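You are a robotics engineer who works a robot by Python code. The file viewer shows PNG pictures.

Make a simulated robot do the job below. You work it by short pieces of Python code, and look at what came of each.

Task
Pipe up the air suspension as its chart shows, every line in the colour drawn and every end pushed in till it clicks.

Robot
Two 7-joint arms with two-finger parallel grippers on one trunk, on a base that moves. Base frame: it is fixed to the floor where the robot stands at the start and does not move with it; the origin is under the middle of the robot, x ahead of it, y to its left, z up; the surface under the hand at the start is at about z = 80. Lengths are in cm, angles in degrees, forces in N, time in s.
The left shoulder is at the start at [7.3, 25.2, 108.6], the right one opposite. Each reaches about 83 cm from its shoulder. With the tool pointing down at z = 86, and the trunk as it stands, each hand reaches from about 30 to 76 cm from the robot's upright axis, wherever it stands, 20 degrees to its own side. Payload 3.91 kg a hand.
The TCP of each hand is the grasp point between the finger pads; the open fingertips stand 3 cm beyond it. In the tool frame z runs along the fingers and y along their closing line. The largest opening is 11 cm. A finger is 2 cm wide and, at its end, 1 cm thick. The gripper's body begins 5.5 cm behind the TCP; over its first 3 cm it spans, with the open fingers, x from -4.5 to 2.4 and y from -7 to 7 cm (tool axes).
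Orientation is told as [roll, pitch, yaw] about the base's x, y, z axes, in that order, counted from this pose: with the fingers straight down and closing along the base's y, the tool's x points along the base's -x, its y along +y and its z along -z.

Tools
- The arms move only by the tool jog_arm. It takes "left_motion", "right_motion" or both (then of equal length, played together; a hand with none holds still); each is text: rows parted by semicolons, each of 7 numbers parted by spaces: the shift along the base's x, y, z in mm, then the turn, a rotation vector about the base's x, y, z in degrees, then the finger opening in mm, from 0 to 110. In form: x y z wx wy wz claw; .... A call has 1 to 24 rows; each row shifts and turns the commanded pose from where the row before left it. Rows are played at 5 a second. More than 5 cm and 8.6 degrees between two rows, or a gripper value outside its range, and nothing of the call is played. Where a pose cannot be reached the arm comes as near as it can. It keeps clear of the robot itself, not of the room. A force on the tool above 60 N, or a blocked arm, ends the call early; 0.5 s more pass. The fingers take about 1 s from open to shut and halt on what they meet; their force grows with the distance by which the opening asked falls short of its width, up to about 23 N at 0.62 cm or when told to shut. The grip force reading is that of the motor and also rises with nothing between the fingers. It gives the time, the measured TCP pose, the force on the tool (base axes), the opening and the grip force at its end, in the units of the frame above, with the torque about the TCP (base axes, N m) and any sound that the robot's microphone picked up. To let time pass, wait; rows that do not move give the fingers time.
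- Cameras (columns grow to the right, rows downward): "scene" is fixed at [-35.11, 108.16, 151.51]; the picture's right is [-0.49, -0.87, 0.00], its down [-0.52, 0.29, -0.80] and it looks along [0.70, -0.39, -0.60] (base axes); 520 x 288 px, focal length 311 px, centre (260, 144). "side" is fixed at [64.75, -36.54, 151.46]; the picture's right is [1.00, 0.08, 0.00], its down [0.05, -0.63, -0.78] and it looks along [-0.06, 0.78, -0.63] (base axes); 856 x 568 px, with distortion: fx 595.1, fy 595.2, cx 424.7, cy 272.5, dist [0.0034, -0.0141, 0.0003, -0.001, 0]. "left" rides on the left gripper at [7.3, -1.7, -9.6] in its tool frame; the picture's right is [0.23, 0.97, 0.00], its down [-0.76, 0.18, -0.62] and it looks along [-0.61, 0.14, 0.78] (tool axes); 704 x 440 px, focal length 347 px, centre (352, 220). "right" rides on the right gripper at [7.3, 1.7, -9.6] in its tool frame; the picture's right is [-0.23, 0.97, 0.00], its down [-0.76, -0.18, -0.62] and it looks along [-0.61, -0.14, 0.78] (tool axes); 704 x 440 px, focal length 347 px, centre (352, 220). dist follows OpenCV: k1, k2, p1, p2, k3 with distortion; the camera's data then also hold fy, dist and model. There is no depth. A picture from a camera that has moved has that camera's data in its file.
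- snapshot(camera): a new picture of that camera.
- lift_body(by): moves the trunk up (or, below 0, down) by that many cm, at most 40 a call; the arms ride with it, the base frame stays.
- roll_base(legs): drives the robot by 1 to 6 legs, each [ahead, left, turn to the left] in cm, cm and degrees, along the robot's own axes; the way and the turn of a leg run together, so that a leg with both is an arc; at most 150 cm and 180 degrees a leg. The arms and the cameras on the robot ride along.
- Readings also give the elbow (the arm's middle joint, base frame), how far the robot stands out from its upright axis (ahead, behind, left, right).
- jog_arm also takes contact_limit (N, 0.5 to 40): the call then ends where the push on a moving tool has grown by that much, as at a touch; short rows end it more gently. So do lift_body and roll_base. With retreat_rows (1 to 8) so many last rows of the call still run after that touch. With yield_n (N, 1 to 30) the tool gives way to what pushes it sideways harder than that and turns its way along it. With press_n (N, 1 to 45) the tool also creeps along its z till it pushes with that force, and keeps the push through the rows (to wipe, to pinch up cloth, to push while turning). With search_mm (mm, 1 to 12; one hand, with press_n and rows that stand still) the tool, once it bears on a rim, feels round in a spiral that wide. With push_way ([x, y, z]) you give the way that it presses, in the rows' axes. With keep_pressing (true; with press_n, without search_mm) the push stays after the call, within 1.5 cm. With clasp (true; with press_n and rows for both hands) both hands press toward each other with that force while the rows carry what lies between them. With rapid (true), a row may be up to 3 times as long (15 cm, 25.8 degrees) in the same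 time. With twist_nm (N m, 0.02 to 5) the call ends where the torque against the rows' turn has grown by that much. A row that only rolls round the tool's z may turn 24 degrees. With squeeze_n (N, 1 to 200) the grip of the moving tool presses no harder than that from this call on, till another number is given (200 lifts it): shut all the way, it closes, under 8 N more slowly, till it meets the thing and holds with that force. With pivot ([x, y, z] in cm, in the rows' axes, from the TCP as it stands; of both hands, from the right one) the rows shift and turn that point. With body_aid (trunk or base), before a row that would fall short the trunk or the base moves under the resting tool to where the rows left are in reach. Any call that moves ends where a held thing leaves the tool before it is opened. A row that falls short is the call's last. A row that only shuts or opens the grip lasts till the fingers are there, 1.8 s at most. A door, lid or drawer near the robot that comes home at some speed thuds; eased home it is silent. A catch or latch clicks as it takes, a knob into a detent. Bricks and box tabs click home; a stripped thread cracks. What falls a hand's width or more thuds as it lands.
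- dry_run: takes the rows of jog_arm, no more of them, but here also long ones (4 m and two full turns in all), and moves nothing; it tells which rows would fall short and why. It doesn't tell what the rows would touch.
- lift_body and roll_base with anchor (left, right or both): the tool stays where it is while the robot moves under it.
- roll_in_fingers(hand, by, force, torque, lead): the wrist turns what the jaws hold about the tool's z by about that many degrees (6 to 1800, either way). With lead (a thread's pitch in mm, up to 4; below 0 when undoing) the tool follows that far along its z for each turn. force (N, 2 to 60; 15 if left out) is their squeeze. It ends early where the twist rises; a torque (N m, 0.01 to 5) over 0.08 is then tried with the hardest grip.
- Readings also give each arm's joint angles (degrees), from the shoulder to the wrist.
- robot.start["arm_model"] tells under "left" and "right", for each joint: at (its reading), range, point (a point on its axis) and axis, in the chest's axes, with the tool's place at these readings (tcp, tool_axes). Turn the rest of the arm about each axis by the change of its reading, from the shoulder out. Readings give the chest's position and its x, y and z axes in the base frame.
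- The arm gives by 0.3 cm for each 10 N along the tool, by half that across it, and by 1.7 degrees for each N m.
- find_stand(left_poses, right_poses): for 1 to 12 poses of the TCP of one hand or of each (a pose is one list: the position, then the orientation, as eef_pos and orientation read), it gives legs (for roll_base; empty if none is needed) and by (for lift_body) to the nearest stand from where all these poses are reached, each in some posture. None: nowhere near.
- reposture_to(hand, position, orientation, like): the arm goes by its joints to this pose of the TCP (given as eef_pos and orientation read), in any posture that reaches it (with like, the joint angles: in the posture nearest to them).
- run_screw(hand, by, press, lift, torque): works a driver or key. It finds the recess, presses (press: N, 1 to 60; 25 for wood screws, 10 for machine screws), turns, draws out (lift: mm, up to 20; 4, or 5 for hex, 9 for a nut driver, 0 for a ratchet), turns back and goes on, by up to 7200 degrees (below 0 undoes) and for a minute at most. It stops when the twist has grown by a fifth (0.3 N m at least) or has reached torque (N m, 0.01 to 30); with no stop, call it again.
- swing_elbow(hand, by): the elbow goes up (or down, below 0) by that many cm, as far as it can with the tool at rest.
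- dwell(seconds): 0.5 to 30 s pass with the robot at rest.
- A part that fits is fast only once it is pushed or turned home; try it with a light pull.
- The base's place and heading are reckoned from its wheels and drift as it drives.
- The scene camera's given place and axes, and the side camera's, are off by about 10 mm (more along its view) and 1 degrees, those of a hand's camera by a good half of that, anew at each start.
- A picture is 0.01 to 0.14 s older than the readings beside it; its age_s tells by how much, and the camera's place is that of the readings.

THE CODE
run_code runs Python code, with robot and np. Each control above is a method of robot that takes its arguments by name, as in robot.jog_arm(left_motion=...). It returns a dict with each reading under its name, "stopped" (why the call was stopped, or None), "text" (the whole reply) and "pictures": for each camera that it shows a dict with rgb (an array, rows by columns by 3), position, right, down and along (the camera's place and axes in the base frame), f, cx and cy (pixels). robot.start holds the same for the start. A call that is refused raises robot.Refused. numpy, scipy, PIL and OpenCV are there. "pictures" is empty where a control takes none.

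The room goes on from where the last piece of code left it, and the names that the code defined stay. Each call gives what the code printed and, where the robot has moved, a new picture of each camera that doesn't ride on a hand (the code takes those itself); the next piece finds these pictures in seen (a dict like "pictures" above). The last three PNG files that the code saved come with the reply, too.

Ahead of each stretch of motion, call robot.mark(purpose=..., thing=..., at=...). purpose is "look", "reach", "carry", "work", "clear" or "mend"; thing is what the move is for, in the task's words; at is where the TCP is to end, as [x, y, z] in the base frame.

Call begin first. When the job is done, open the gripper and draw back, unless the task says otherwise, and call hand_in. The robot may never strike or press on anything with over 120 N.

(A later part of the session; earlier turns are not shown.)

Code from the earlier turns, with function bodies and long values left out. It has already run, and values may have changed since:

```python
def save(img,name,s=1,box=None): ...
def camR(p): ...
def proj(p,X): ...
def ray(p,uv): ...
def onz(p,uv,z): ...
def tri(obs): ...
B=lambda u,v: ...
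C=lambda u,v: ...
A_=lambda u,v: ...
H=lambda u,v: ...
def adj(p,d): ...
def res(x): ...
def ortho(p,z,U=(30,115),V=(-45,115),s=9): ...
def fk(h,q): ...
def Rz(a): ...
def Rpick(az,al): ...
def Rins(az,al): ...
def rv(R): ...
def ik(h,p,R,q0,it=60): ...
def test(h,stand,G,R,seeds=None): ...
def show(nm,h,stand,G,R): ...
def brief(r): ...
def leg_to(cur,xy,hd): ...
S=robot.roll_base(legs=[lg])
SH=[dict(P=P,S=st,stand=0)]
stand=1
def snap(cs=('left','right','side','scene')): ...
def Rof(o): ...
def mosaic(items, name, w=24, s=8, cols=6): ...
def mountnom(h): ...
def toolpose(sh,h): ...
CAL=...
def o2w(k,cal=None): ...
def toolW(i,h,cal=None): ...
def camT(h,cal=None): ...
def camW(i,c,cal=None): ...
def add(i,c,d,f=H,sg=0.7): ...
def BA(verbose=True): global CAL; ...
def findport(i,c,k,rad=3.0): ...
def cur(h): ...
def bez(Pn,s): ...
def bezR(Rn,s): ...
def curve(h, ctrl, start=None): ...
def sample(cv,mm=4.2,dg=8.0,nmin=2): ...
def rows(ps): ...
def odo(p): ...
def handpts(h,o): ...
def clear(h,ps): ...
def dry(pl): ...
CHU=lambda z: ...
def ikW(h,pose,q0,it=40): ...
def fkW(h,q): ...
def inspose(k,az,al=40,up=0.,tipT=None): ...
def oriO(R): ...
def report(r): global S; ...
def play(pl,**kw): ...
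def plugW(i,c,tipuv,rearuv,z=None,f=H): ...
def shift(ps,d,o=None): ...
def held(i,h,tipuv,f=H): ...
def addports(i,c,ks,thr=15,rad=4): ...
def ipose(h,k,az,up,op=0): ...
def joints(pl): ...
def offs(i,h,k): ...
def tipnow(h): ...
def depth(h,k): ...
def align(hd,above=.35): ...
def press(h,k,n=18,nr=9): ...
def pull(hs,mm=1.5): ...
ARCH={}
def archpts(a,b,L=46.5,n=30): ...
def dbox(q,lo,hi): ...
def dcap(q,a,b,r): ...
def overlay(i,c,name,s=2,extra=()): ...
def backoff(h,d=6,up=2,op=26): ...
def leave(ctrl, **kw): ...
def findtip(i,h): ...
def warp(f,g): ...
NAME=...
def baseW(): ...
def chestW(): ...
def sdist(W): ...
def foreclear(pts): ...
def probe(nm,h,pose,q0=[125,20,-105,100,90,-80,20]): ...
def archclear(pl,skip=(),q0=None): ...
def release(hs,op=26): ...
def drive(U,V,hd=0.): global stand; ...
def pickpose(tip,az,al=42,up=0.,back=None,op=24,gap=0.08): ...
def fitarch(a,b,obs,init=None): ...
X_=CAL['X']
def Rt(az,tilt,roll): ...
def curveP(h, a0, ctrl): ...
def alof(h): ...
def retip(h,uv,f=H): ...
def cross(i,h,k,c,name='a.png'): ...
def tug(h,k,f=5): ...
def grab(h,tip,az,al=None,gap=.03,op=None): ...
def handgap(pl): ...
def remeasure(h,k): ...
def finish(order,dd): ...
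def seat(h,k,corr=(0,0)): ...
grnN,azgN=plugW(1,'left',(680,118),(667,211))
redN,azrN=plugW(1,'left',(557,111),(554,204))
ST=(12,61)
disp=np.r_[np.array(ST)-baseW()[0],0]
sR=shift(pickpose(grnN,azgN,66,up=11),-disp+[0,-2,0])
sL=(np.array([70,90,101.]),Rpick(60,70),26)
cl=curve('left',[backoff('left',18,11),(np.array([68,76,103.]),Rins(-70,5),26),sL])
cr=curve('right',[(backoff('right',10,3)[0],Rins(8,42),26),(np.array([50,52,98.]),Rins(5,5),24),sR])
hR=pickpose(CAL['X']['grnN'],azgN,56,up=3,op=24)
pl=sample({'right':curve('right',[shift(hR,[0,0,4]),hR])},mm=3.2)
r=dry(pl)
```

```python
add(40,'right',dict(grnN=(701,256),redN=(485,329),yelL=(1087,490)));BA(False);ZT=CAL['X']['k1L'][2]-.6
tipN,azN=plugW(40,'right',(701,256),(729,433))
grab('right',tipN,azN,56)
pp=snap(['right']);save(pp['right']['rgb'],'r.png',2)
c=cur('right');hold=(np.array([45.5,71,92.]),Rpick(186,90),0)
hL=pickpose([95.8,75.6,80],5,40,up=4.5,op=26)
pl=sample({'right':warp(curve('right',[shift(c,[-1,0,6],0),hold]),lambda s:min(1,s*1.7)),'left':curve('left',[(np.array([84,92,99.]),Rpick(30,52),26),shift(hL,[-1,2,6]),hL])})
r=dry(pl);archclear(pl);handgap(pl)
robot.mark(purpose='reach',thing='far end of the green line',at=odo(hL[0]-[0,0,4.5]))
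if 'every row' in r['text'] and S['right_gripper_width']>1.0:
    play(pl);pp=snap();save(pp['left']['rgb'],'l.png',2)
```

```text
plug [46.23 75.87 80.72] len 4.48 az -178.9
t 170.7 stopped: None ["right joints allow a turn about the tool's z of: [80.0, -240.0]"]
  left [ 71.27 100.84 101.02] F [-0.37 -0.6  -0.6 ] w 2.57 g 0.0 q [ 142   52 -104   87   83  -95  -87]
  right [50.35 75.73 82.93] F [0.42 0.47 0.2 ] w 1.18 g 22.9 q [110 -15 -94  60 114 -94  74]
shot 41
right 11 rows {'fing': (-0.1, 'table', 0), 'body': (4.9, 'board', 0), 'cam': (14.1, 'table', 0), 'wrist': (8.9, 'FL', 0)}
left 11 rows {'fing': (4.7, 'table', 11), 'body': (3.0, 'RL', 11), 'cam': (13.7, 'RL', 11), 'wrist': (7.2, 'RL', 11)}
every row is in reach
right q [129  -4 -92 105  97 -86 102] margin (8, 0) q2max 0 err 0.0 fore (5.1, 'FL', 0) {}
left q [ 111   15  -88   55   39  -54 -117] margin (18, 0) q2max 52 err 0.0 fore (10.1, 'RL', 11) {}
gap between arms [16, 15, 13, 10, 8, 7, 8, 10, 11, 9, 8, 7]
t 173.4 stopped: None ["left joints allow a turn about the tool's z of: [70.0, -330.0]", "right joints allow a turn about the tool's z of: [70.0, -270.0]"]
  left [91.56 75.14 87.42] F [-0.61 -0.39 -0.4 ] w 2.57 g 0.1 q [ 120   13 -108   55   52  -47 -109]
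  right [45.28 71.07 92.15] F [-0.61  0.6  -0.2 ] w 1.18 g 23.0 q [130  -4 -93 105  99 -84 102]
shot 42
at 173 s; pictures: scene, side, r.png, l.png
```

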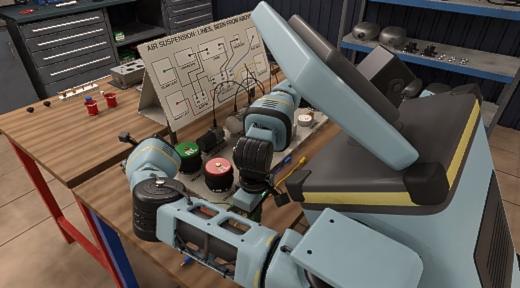

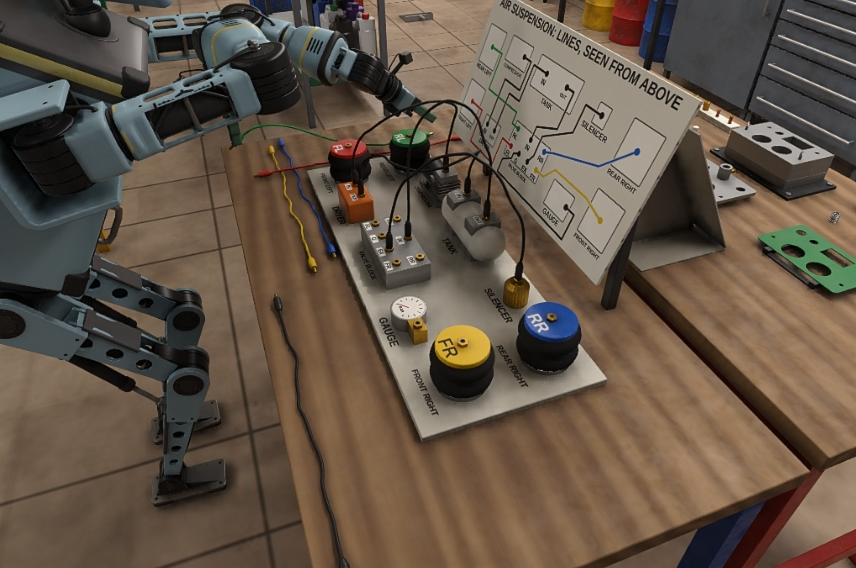

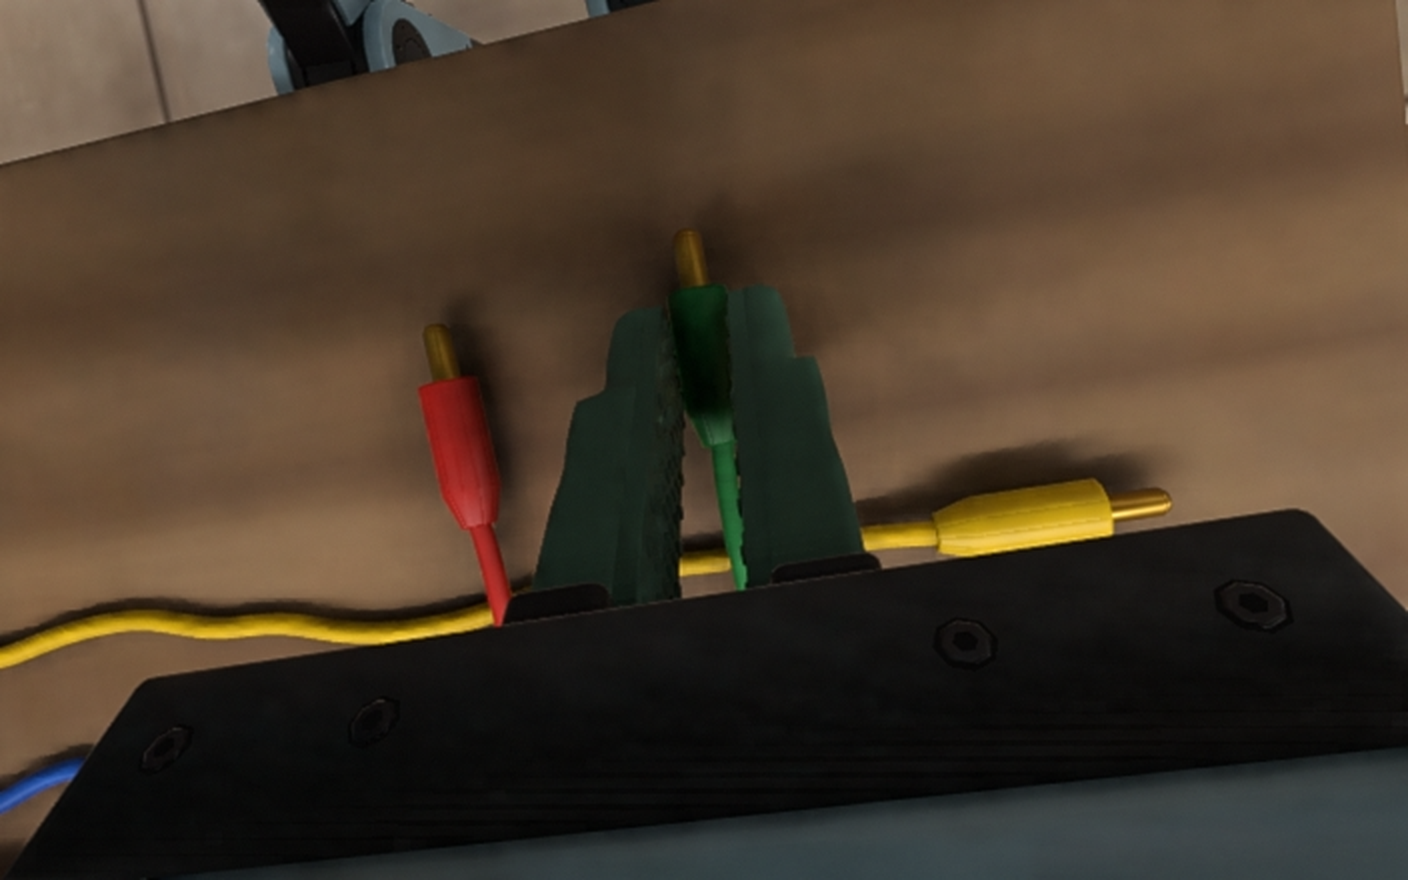

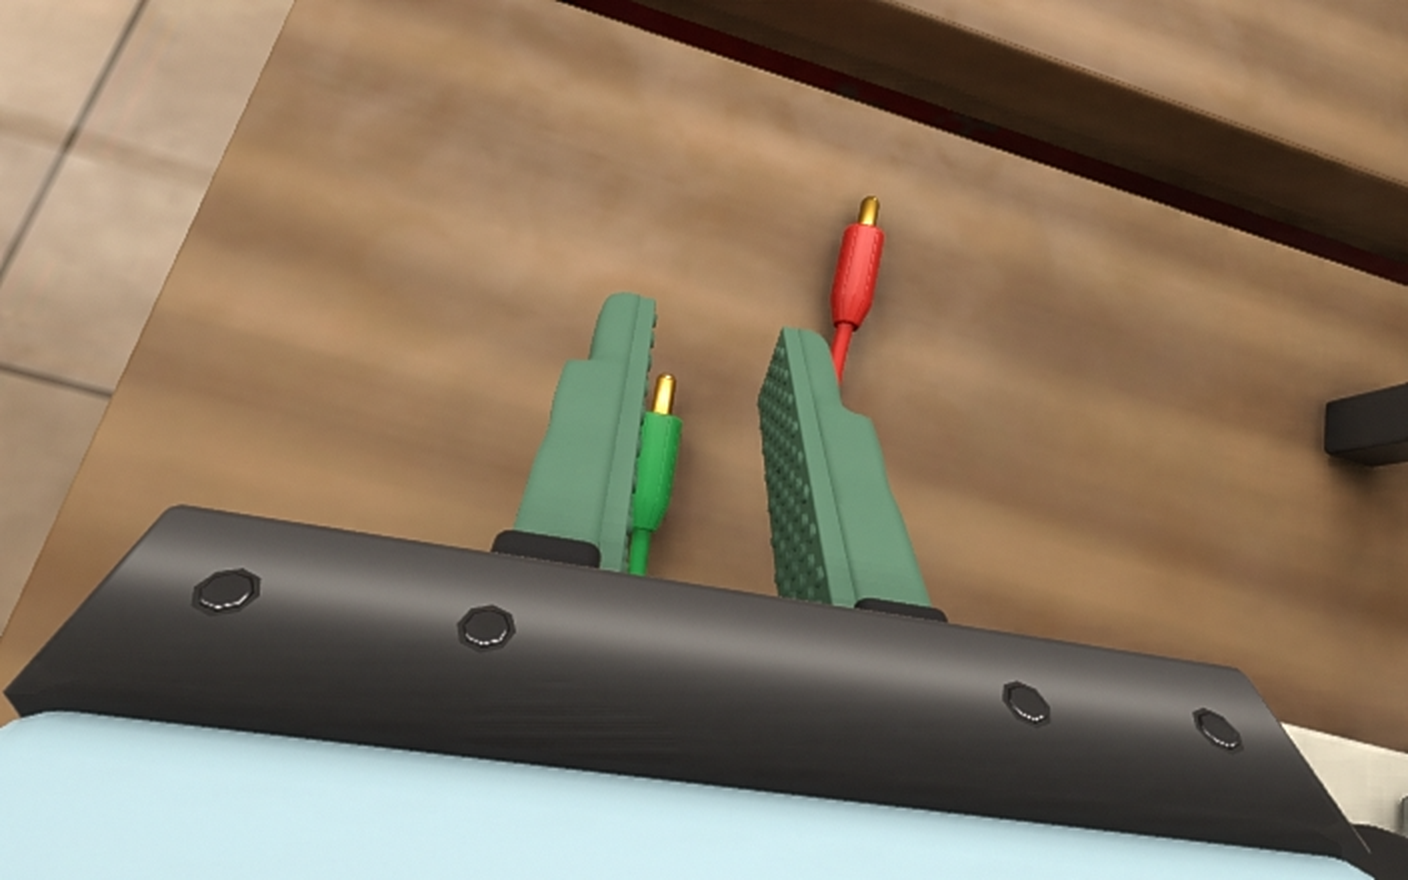

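```python
add(41,'right',dict(redN=(434,324),yelL=(1172,501)));BA(False);ZT=CAL['X']['k1L'][2]-.6
held(41,'right',(685,228))
tipF,azF=plugW(42,'left',(667,374),(642,531));redF,azrF=plugW(42,'left',(871,196),(846,326))
c=clear('left',[pickpose(tipF,azF,40,op=26)]);print(c)
assert min(c['body'][0],c['wrist'][0])>1.5
grab('left',tipF,azF,40)
pp=snap(['left']);save(pp['left']['rgb'],'l.png',2)
sd=[(310+u/5,70+v/5) for u,v in [(218,440),(240,360),(275,315),(400,225),(520,175),(630,156),(700,170),(732,205),(705,310),(685,400)]]
save(SH[42]['P']['scene']['rgb'],'c.png',10,(190,50,300,175))
```

```text
held right [2.   0.04 4.11] [0.83 0.   0.56]
plug [94.58 75.98 80.71] len 4.55 az 5.7
plug [102.23  71.14  80.71] len 4.59 az 0.7
{'fing': (0.2, 'table', 0), 'body': (2.3, 'board', 0), 'cam': (11.1, 'RL', 0), 'wrist': (5.9, 'RL', 0)}
t 175.2 stopped: None ["left joints allow a turn about the tool's z of: [80.0, -330.0]"]
  left [90.47 75.64 82.89] F [-0.24 -0.55 -0.2 ] w 1.19 g 23.0 q [ 116   14 -109   56   45  -45 -103]
  right [45.24 71.09 92.15] F [-0.16 -0.37 -0.3 ] w 1.18 g 22.5 q [130  -4 -93 105  99 -84 102]
shot 43
at 175 s; pictures: scene, side, l.png, c.png
```

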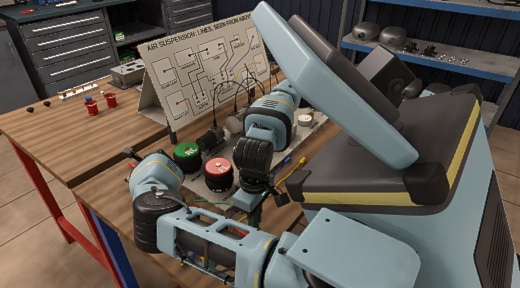

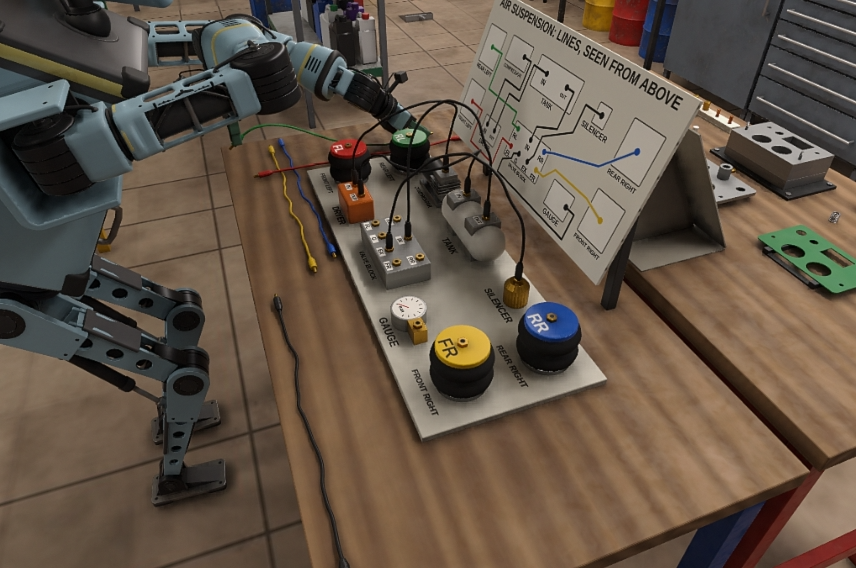

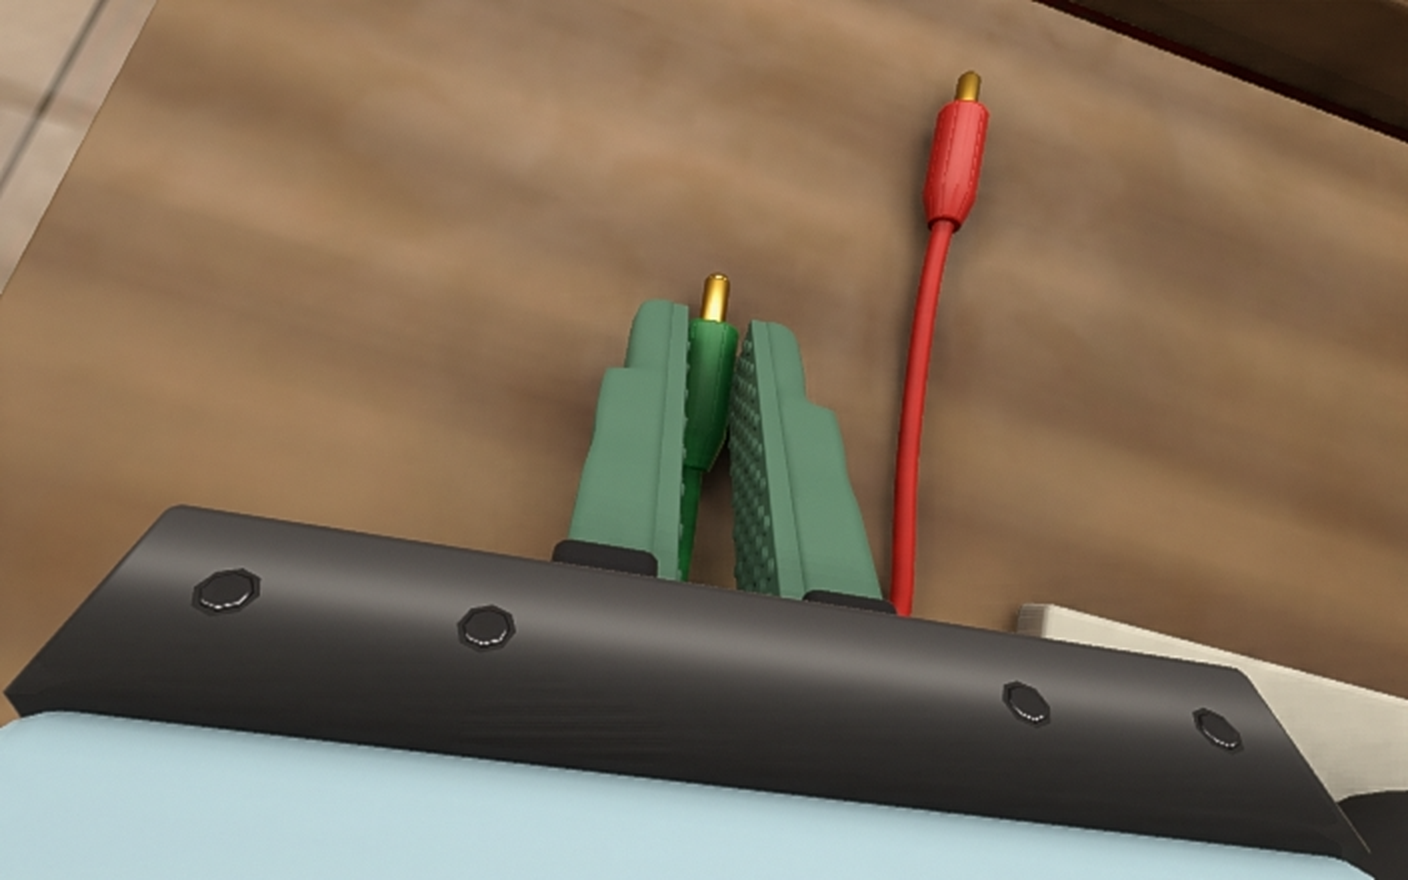

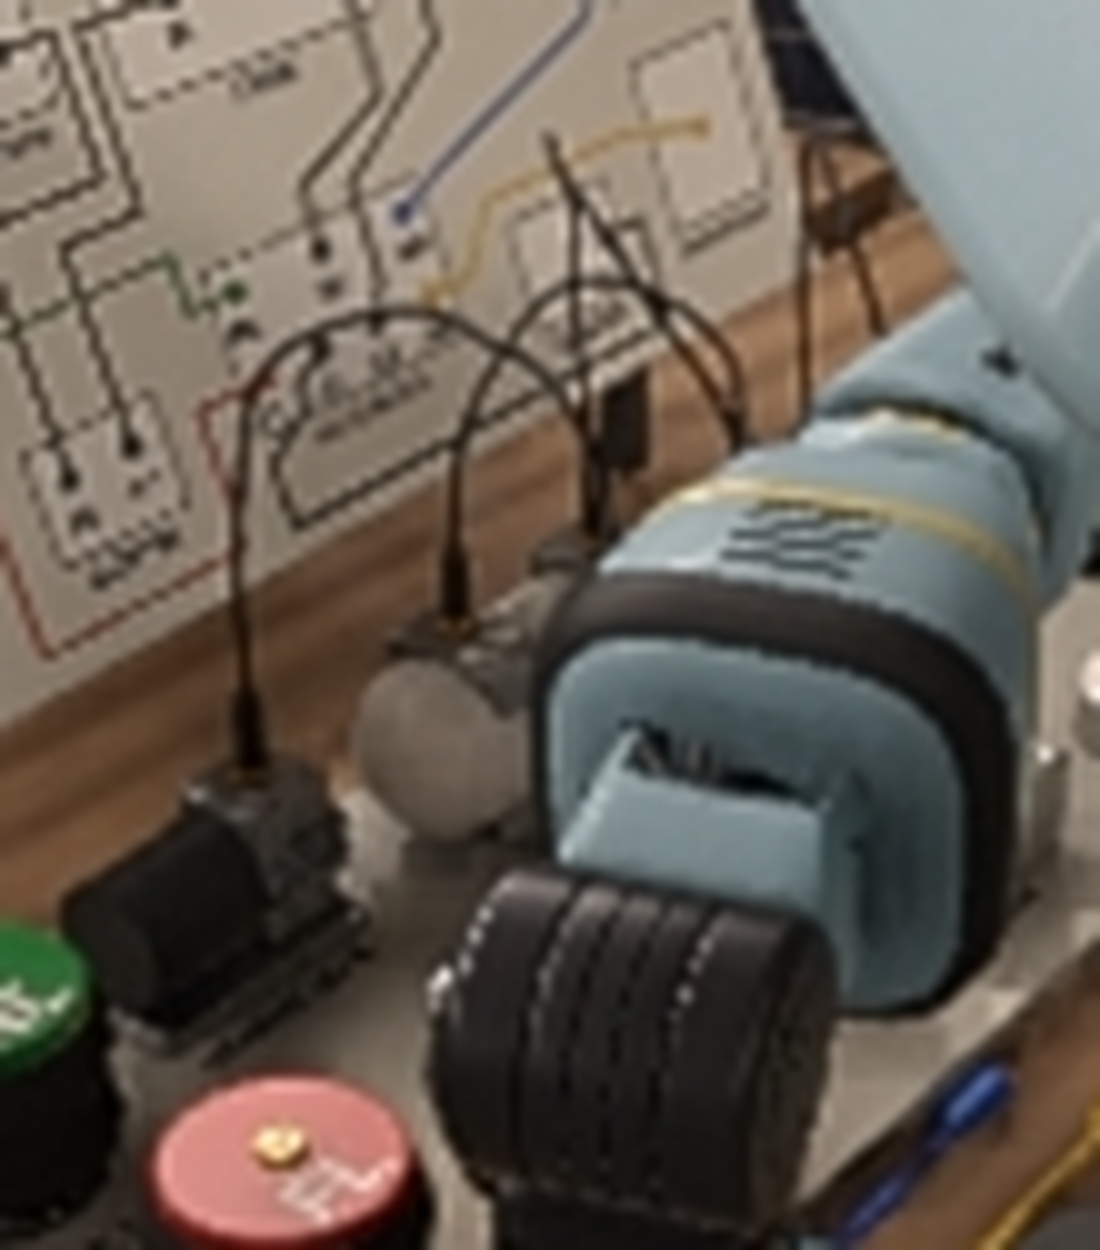

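```python
held(43,'left',(718,273))
sc=[(190+u/10,50+v/10) for u,v in [(238,580),(245,420),(300,335),(390,311),(480,335),(560,395),(595,460)]]
ini=np.array([X_['dIN']+[0,0,3.3],[67.5,47,98],[71,43,104],[77,39,106],[83,41,104],[85,43,98],X_['comp']+[0,0,3.3]])
ARCH['A3']=fitarch('dIN','comp',[(camW(39,'side'),sd),(camW(42,'scene'),sc)],ini);print(ARCH['A3'][::3])
cL=cur('left');cR=cur('right')
mL=ipose('left','RL',-40,9);mR=shift(ipose('right','vRL',-5,11),[-9,1,0])
pl=sample({'left':curveP('left',(azF,50,180),[(cL[0]+[-1,0,22],(0,50,165),0),(np.array([84,72,106.]),(-20,45,60),0),(mL[0],(-40,alof('left'),0),0)]),
  'right':curve('right',[(cR[0]+[3,-3,10],cR[1],0),(np.array([55,48,103.]),Rins(0,25),0),mR])},mm=3.6,dg=8.2)
r=dry(pl);archclear(pl);handgap(pl);print([round(np.linalg.norm(a[0]-b[0])) for a,b in zip(pl['left'],pl['right'])])
robot.mark(purpose='carry',thing='green line to the rear left spring and valve block RL',at=odo(ipose('left','RL',-40,0)[0]))
```

```text
held left [ 1.08 -0.06  4.68] [0.64 0.   0.77]
3.7
[[ 66.64  48.02  88.31]
 [ 66.8   47.56  93.2 ]
 [ 67.56  45.47  97.51]
 [ 68.98  42.43 101.07]
 [ 71.55  39.75 104.01]
 [ 75.46  38.24 106.14]
 [ 80.22  37.93 106.61]
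 [ 84.37  38.92 105.09]
 [ 86.36  41.04 101.8 ]
 [ 86.23  42.83  97.64]
 [ 85.28  43.47  93.21]]
left 21 rows {'fing': (0.2, 'table', 0), 'body': (2.4, 'board', 0), 'cam': (11.3, 'RL', 0), 'wrist': (6.0, 'RL', 0)}
right 21 rows {'fing': (9.1, 'table', 0), 'body': (16.1, 'FL', 0), 'cam': (17.2, 'table', 21), 'wrist': (22.0, 'FL', 0)}
right hand would fall short: row 20, 21 (row 20: joint 4 at its end (1 is at the shoulder); short by 0.8 cm and 2.0 degrees; the last pose is in reach with the trunk moved by 5.0 cm; with body_aid the robot looks for a place from which the rows are in reach)
left q [114  12 -60  70  64 -75  13] margin (35, 21) q2max 22 err 0.0 fore (8.2, 'RL', 0) {}
right q [122  65 -83 144  40 -88  84] margin (0, 20) q2max 65 err 1.1 fore (19.4, 'FL', 0) {}
gap between arms [6, 7, 7, 8, 9, 10, 11, 12, 13, 14, 16, 17, 18, 19, 20, 21, 21, 21, 21, 21, 21, 21]
[46, 46, 45, 44, 42, 41, 40, 40, 39, 38, 38, 37, 37, 36, 36, 36, 36, 35, 35, 35, 34, 34]
at 175 s; pictures: scene, side
```

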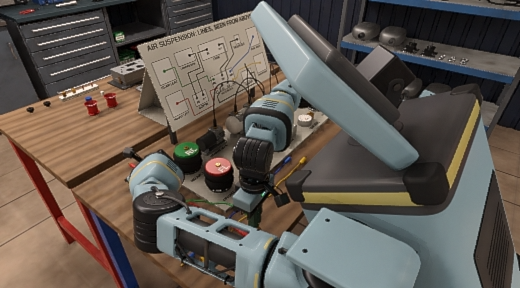

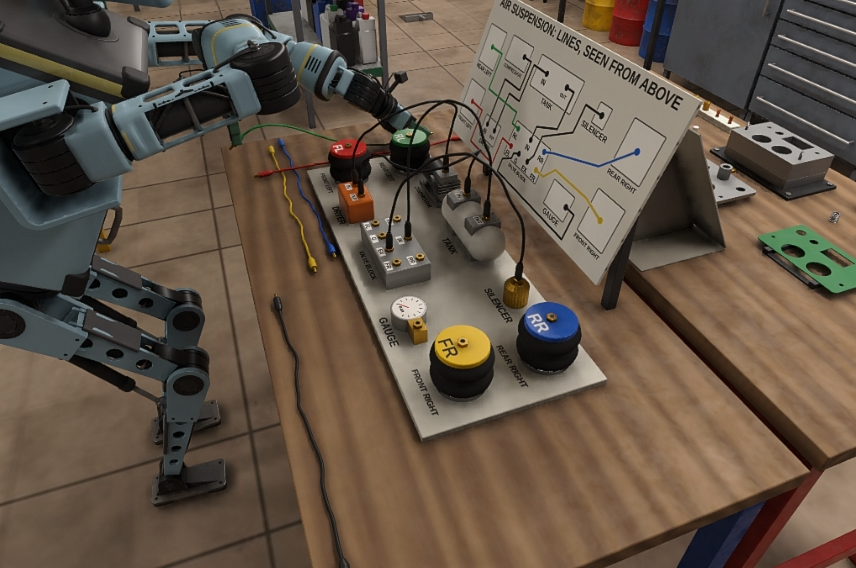

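```python
mR=shift(ipose('right','vRL',-5,10.5),[-5.5,.3,0]);mR=(mR[0],Rins(-5,48),0)
pl=sample({'left':curveP('left',(azF,50,180),[(cL[0]+[-1,0,22],(0,50,165),0),(np.array([84,72,106.]),(-20,45,60),0),(mL[0],(-40,alof('left'),0),0)]),
  'right':curve('right',[(cR[0]+[3,-3,10],cR[1],0),(np.array([55,45,103.]),Rins(0,22),0),mR])},mm=3.6,dg=8.2)
r=dry(pl);archclear(pl)
if 'every row' in r['text']:
    play(pl);pp=snap();save(pp['right']['rgb'],'r.png',1.5);save(pp['side']['rgb'],'a.png',5,(310,20,560,260));save(pp['scene']['rgb'],'c.png',7,(140,30,320,190))
```

```text
left 21 rows {'fing': (0.2, 'table', 0), 'body': (2.4, 'board', 0), 'cam': (11.3, 'RL', 0), 'wrist': (6.0, 'RL', 0)}
right 21 rows {'fing': (9.1, 'table', 0), 'body': (16.1, 'FL', 0), 'cam': (17.0, 'dryer', 21), 'wrist': (22.0, 'FL', 0)}
every row is in reach
left q [114  12 -60  70  64 -75  13] margin (35, 21) q2max 22 err 0.0 fore (8.2, 'RL', 0) {}
right q [122  63 -82 134  51 -85  76] margin (10, 18) q2max 63 err 0.0 fore (19.4, 'FL', 0) {'A2': (4.4, 'fing', 21)}
t 179.9 stopped: None ["left joints allow a turn about the tool's z of: [190.0, -160.0]", "right joints allow a turn about the tool's z of: [100.0, -260.0]"]
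  left [ 81.14  61.42 103.07] F [0.25 0.33 0.  ] w 1.2 g 22.8 q [119  14 -71  70  72 -68  15]
  right [ 63.32  34.46 100.38] F [ 1.08 -0.04 -0.6 ] w 1.18 g 23.4 q [135  63 -97 134  51 -79  81]
shot 44
at 180 s; pictures: scene, side, r.png, a.png, c.png
```

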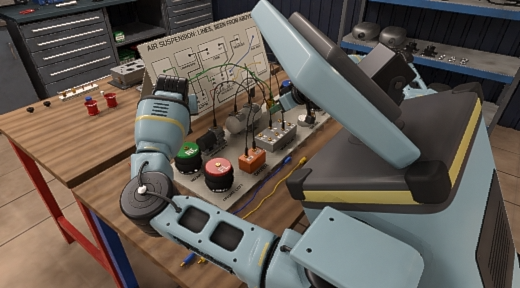

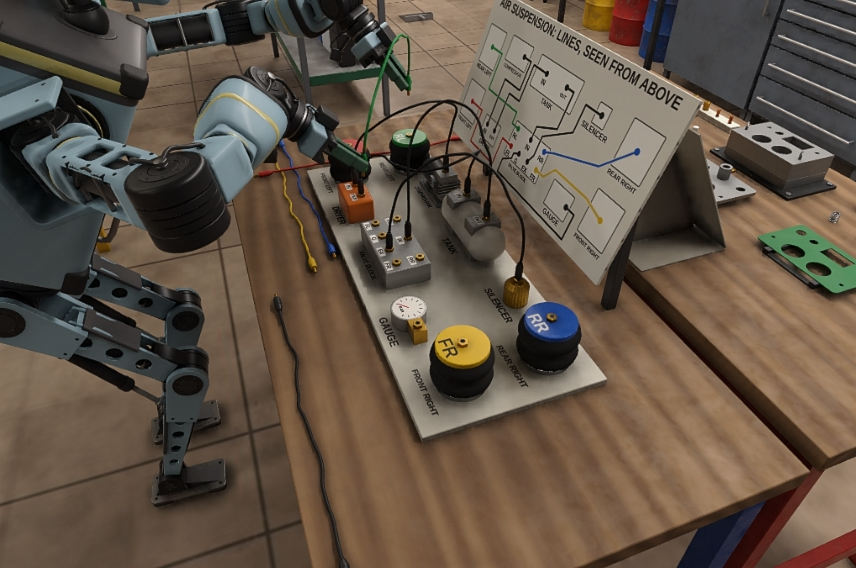

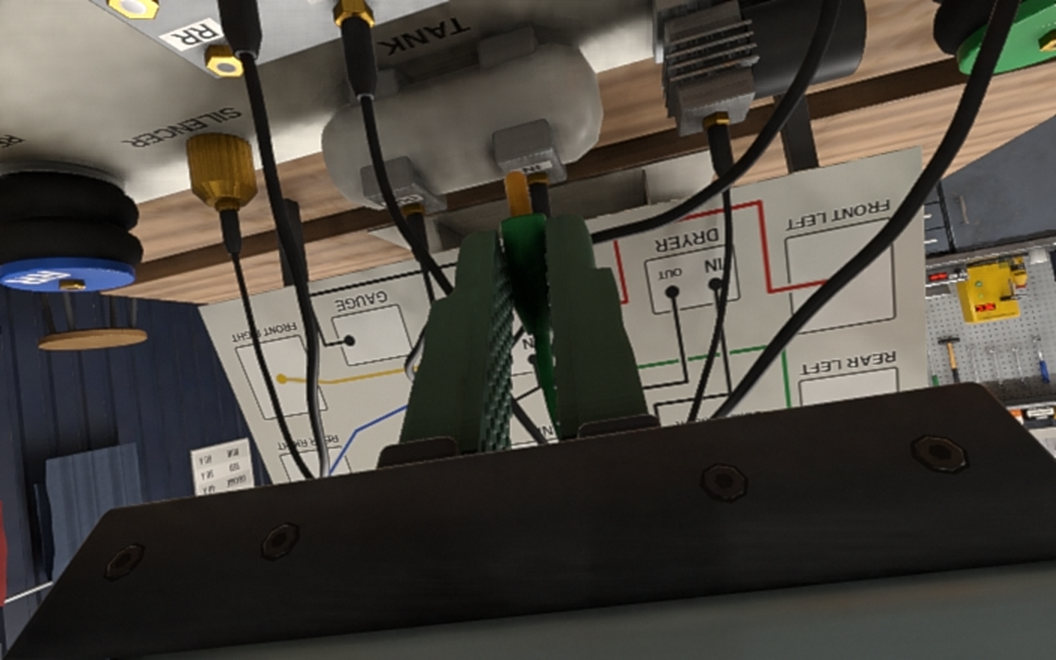

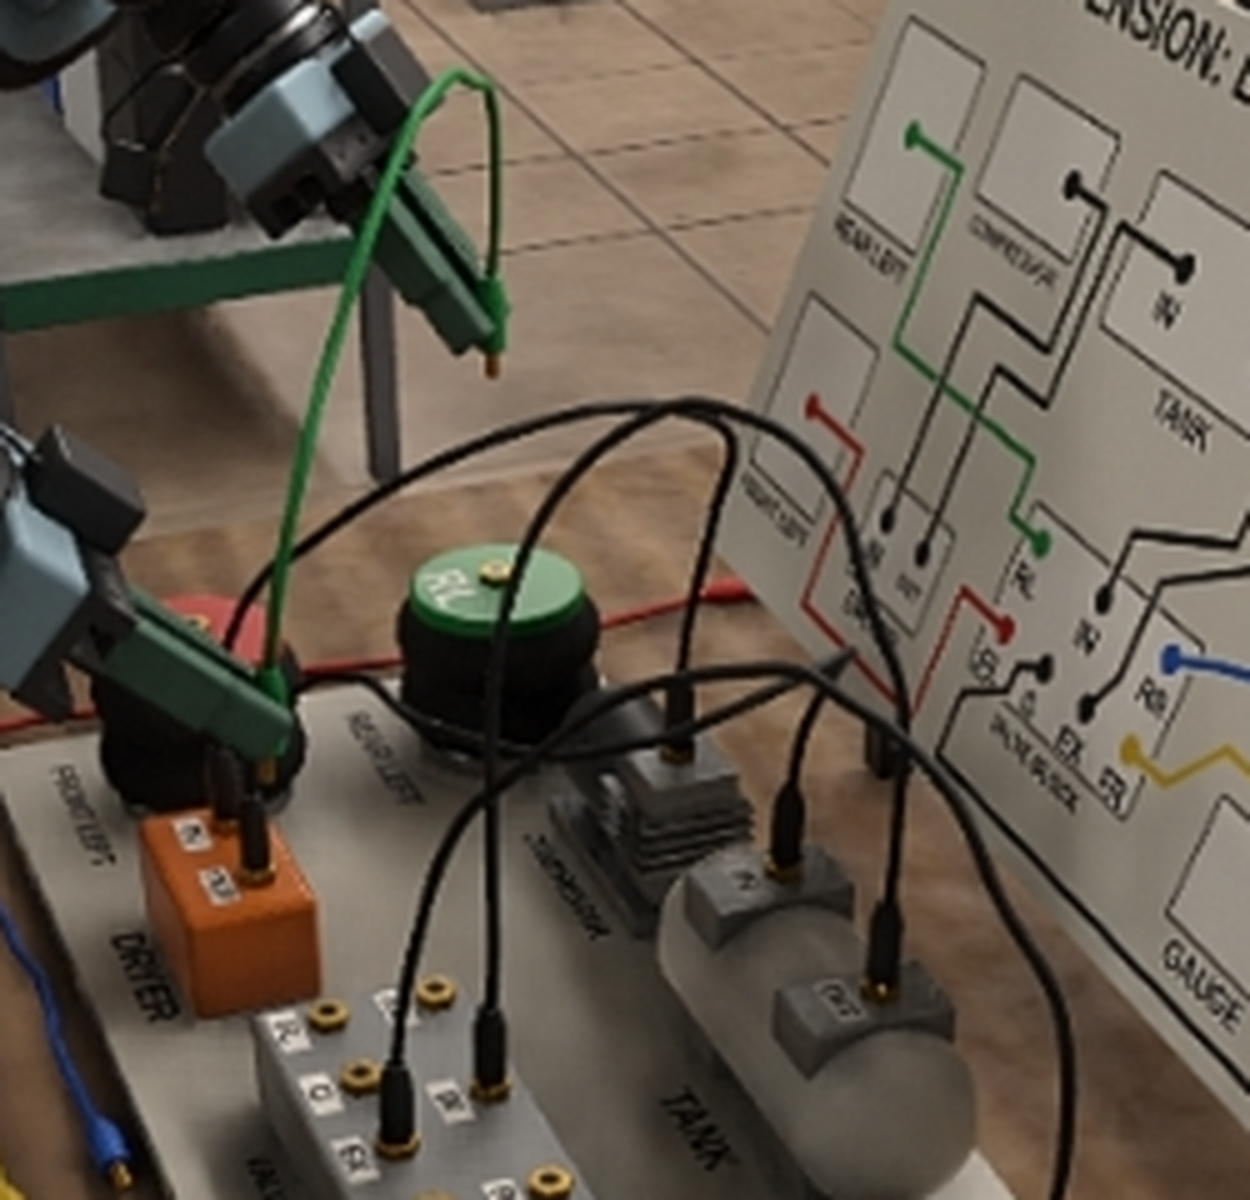

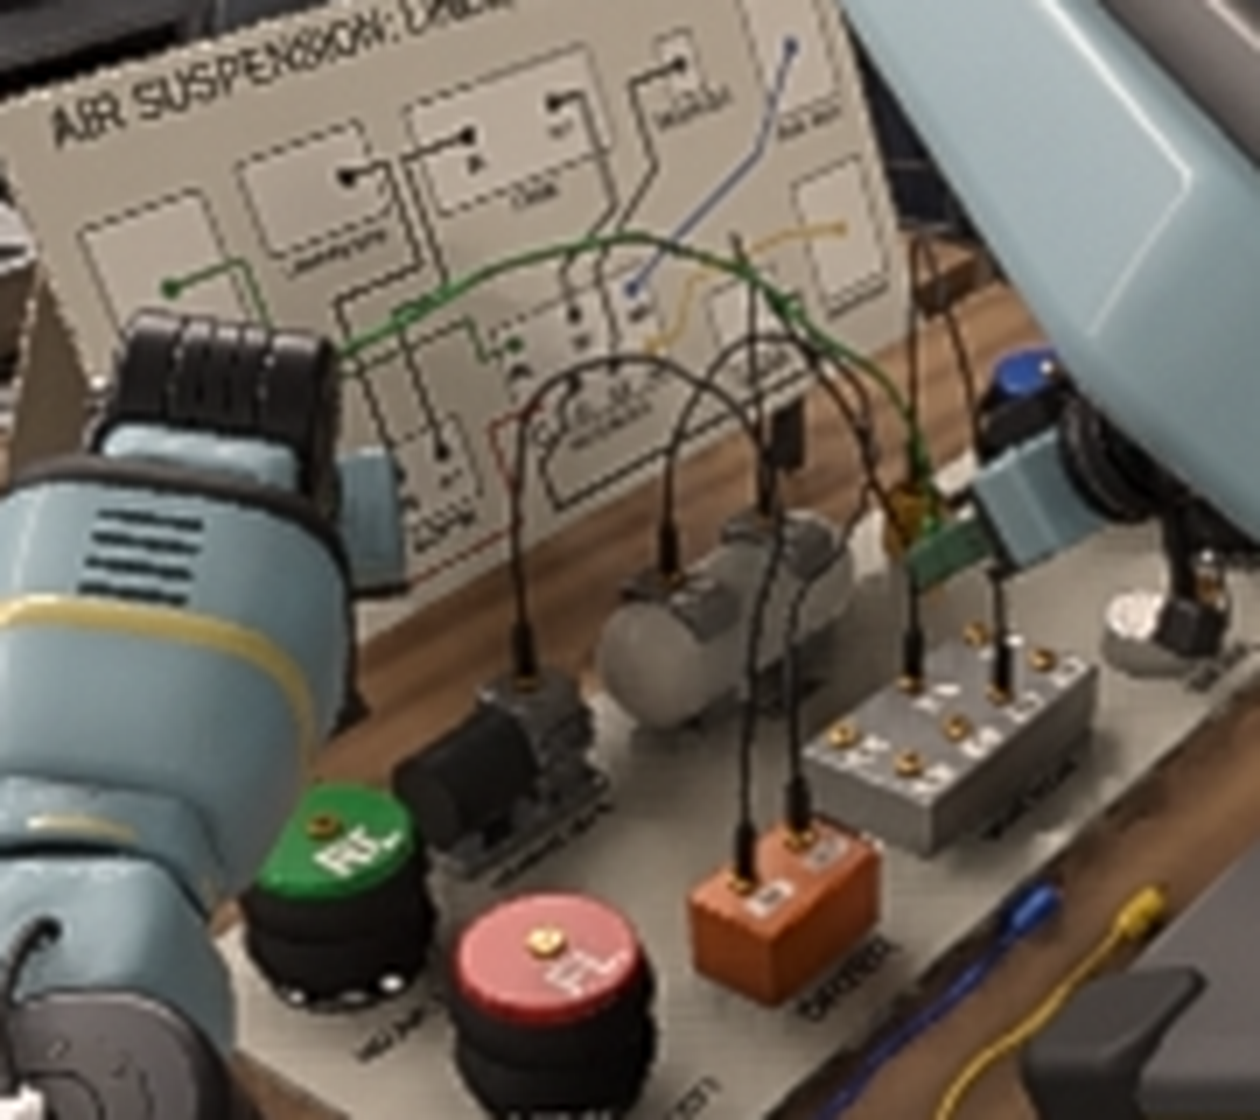

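```python
retip('left',(718,273))
eL=ipose('left','RL',-40,1.8);eR=ipose('right','vRL',-3,2.3);cR=cur('right')
pl=sample({'left':curve('left',[eL]),'right':curve('right',[(np.array([cR[0][0]+.5,eR[0][1],eR[0][2]+1]),eR[1],0),eR])},mm=2.2)
r=dry(pl);archclear(pl)
if 'every row' in r['text']:
    play(pl);pp=snap();save(pp['right']['rgb'],'r.png',2);save(pp['left']['rgb'],'l.png',2);save(pp['side']['rgb'],'a.png',5,(310,40,560,280))
    i=len(SH)-1;addports(i,'left',['RL'],rad=8);addports(i,'right',['vRL','vFL','vG'],rad=8)
```

```text
retip left [ 1.08 -0.06  4.68] -> [ 1.08 -0.06  4.68]
left 6 rows {'fing': (3.3, 'RL', 6), 'body': (8.9, 'FL', 6), 'cam': (7.1, 'FL', 6), 'wrist': (13.3, 'FL', 6)}
right 6 rows {'fing': (4.0, 'valve', 6), 'body': (6.5, 'dryer', 6), 'cam': (6.6, 'dryer', 6), 'wrist': (11.8, 'dryer', 6)}
every row is in reach
left q [111  15 -71  72  66 -64  16] margin (37, 0) q2max 15 err 0.0 fore (14.8, 'FL', 6) {}
right q [102  60 -81 126  25 -71  77] margin (9, 1) q2max 64 err 0.0 fore (14.9, 'table', 6) {'A1': (4.4, 'fing', 5), 'A2': (3.1, 'body', 6), 'A4': (3.5, 'body', 6), 'A3': (2.9, 'body', 6)}
t 181.7 stopped: None ["left joints allow a turn about the tool's z of: [190.0, -190.0]", "right joints allow a turn about the tool's z of: [190.0, -280.0]"]
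  left [81.18 61.47 95.89] F [-0.76  0.01 -0.3 ] w 1.2 g 22.9 q [114  16 -75  73  69 -62  17]
  right [69.06 34.06 92.09] F [ 0.73 -1.08  0.1 ] w 1.18 g 23.1 q [ 122   60 -103  126   26  -68   87]
shot 45
45 left RL score 84 off [-3.3  0.9]
45 right vRL score 92 off [-1.1 -0.2]
45 right vFL score 40 off [-2.3  1.4]
45 right vG score 101 off [0.4 0.2]
at 182 s; pictures: scene, side, r.png, l.png, a.png
```

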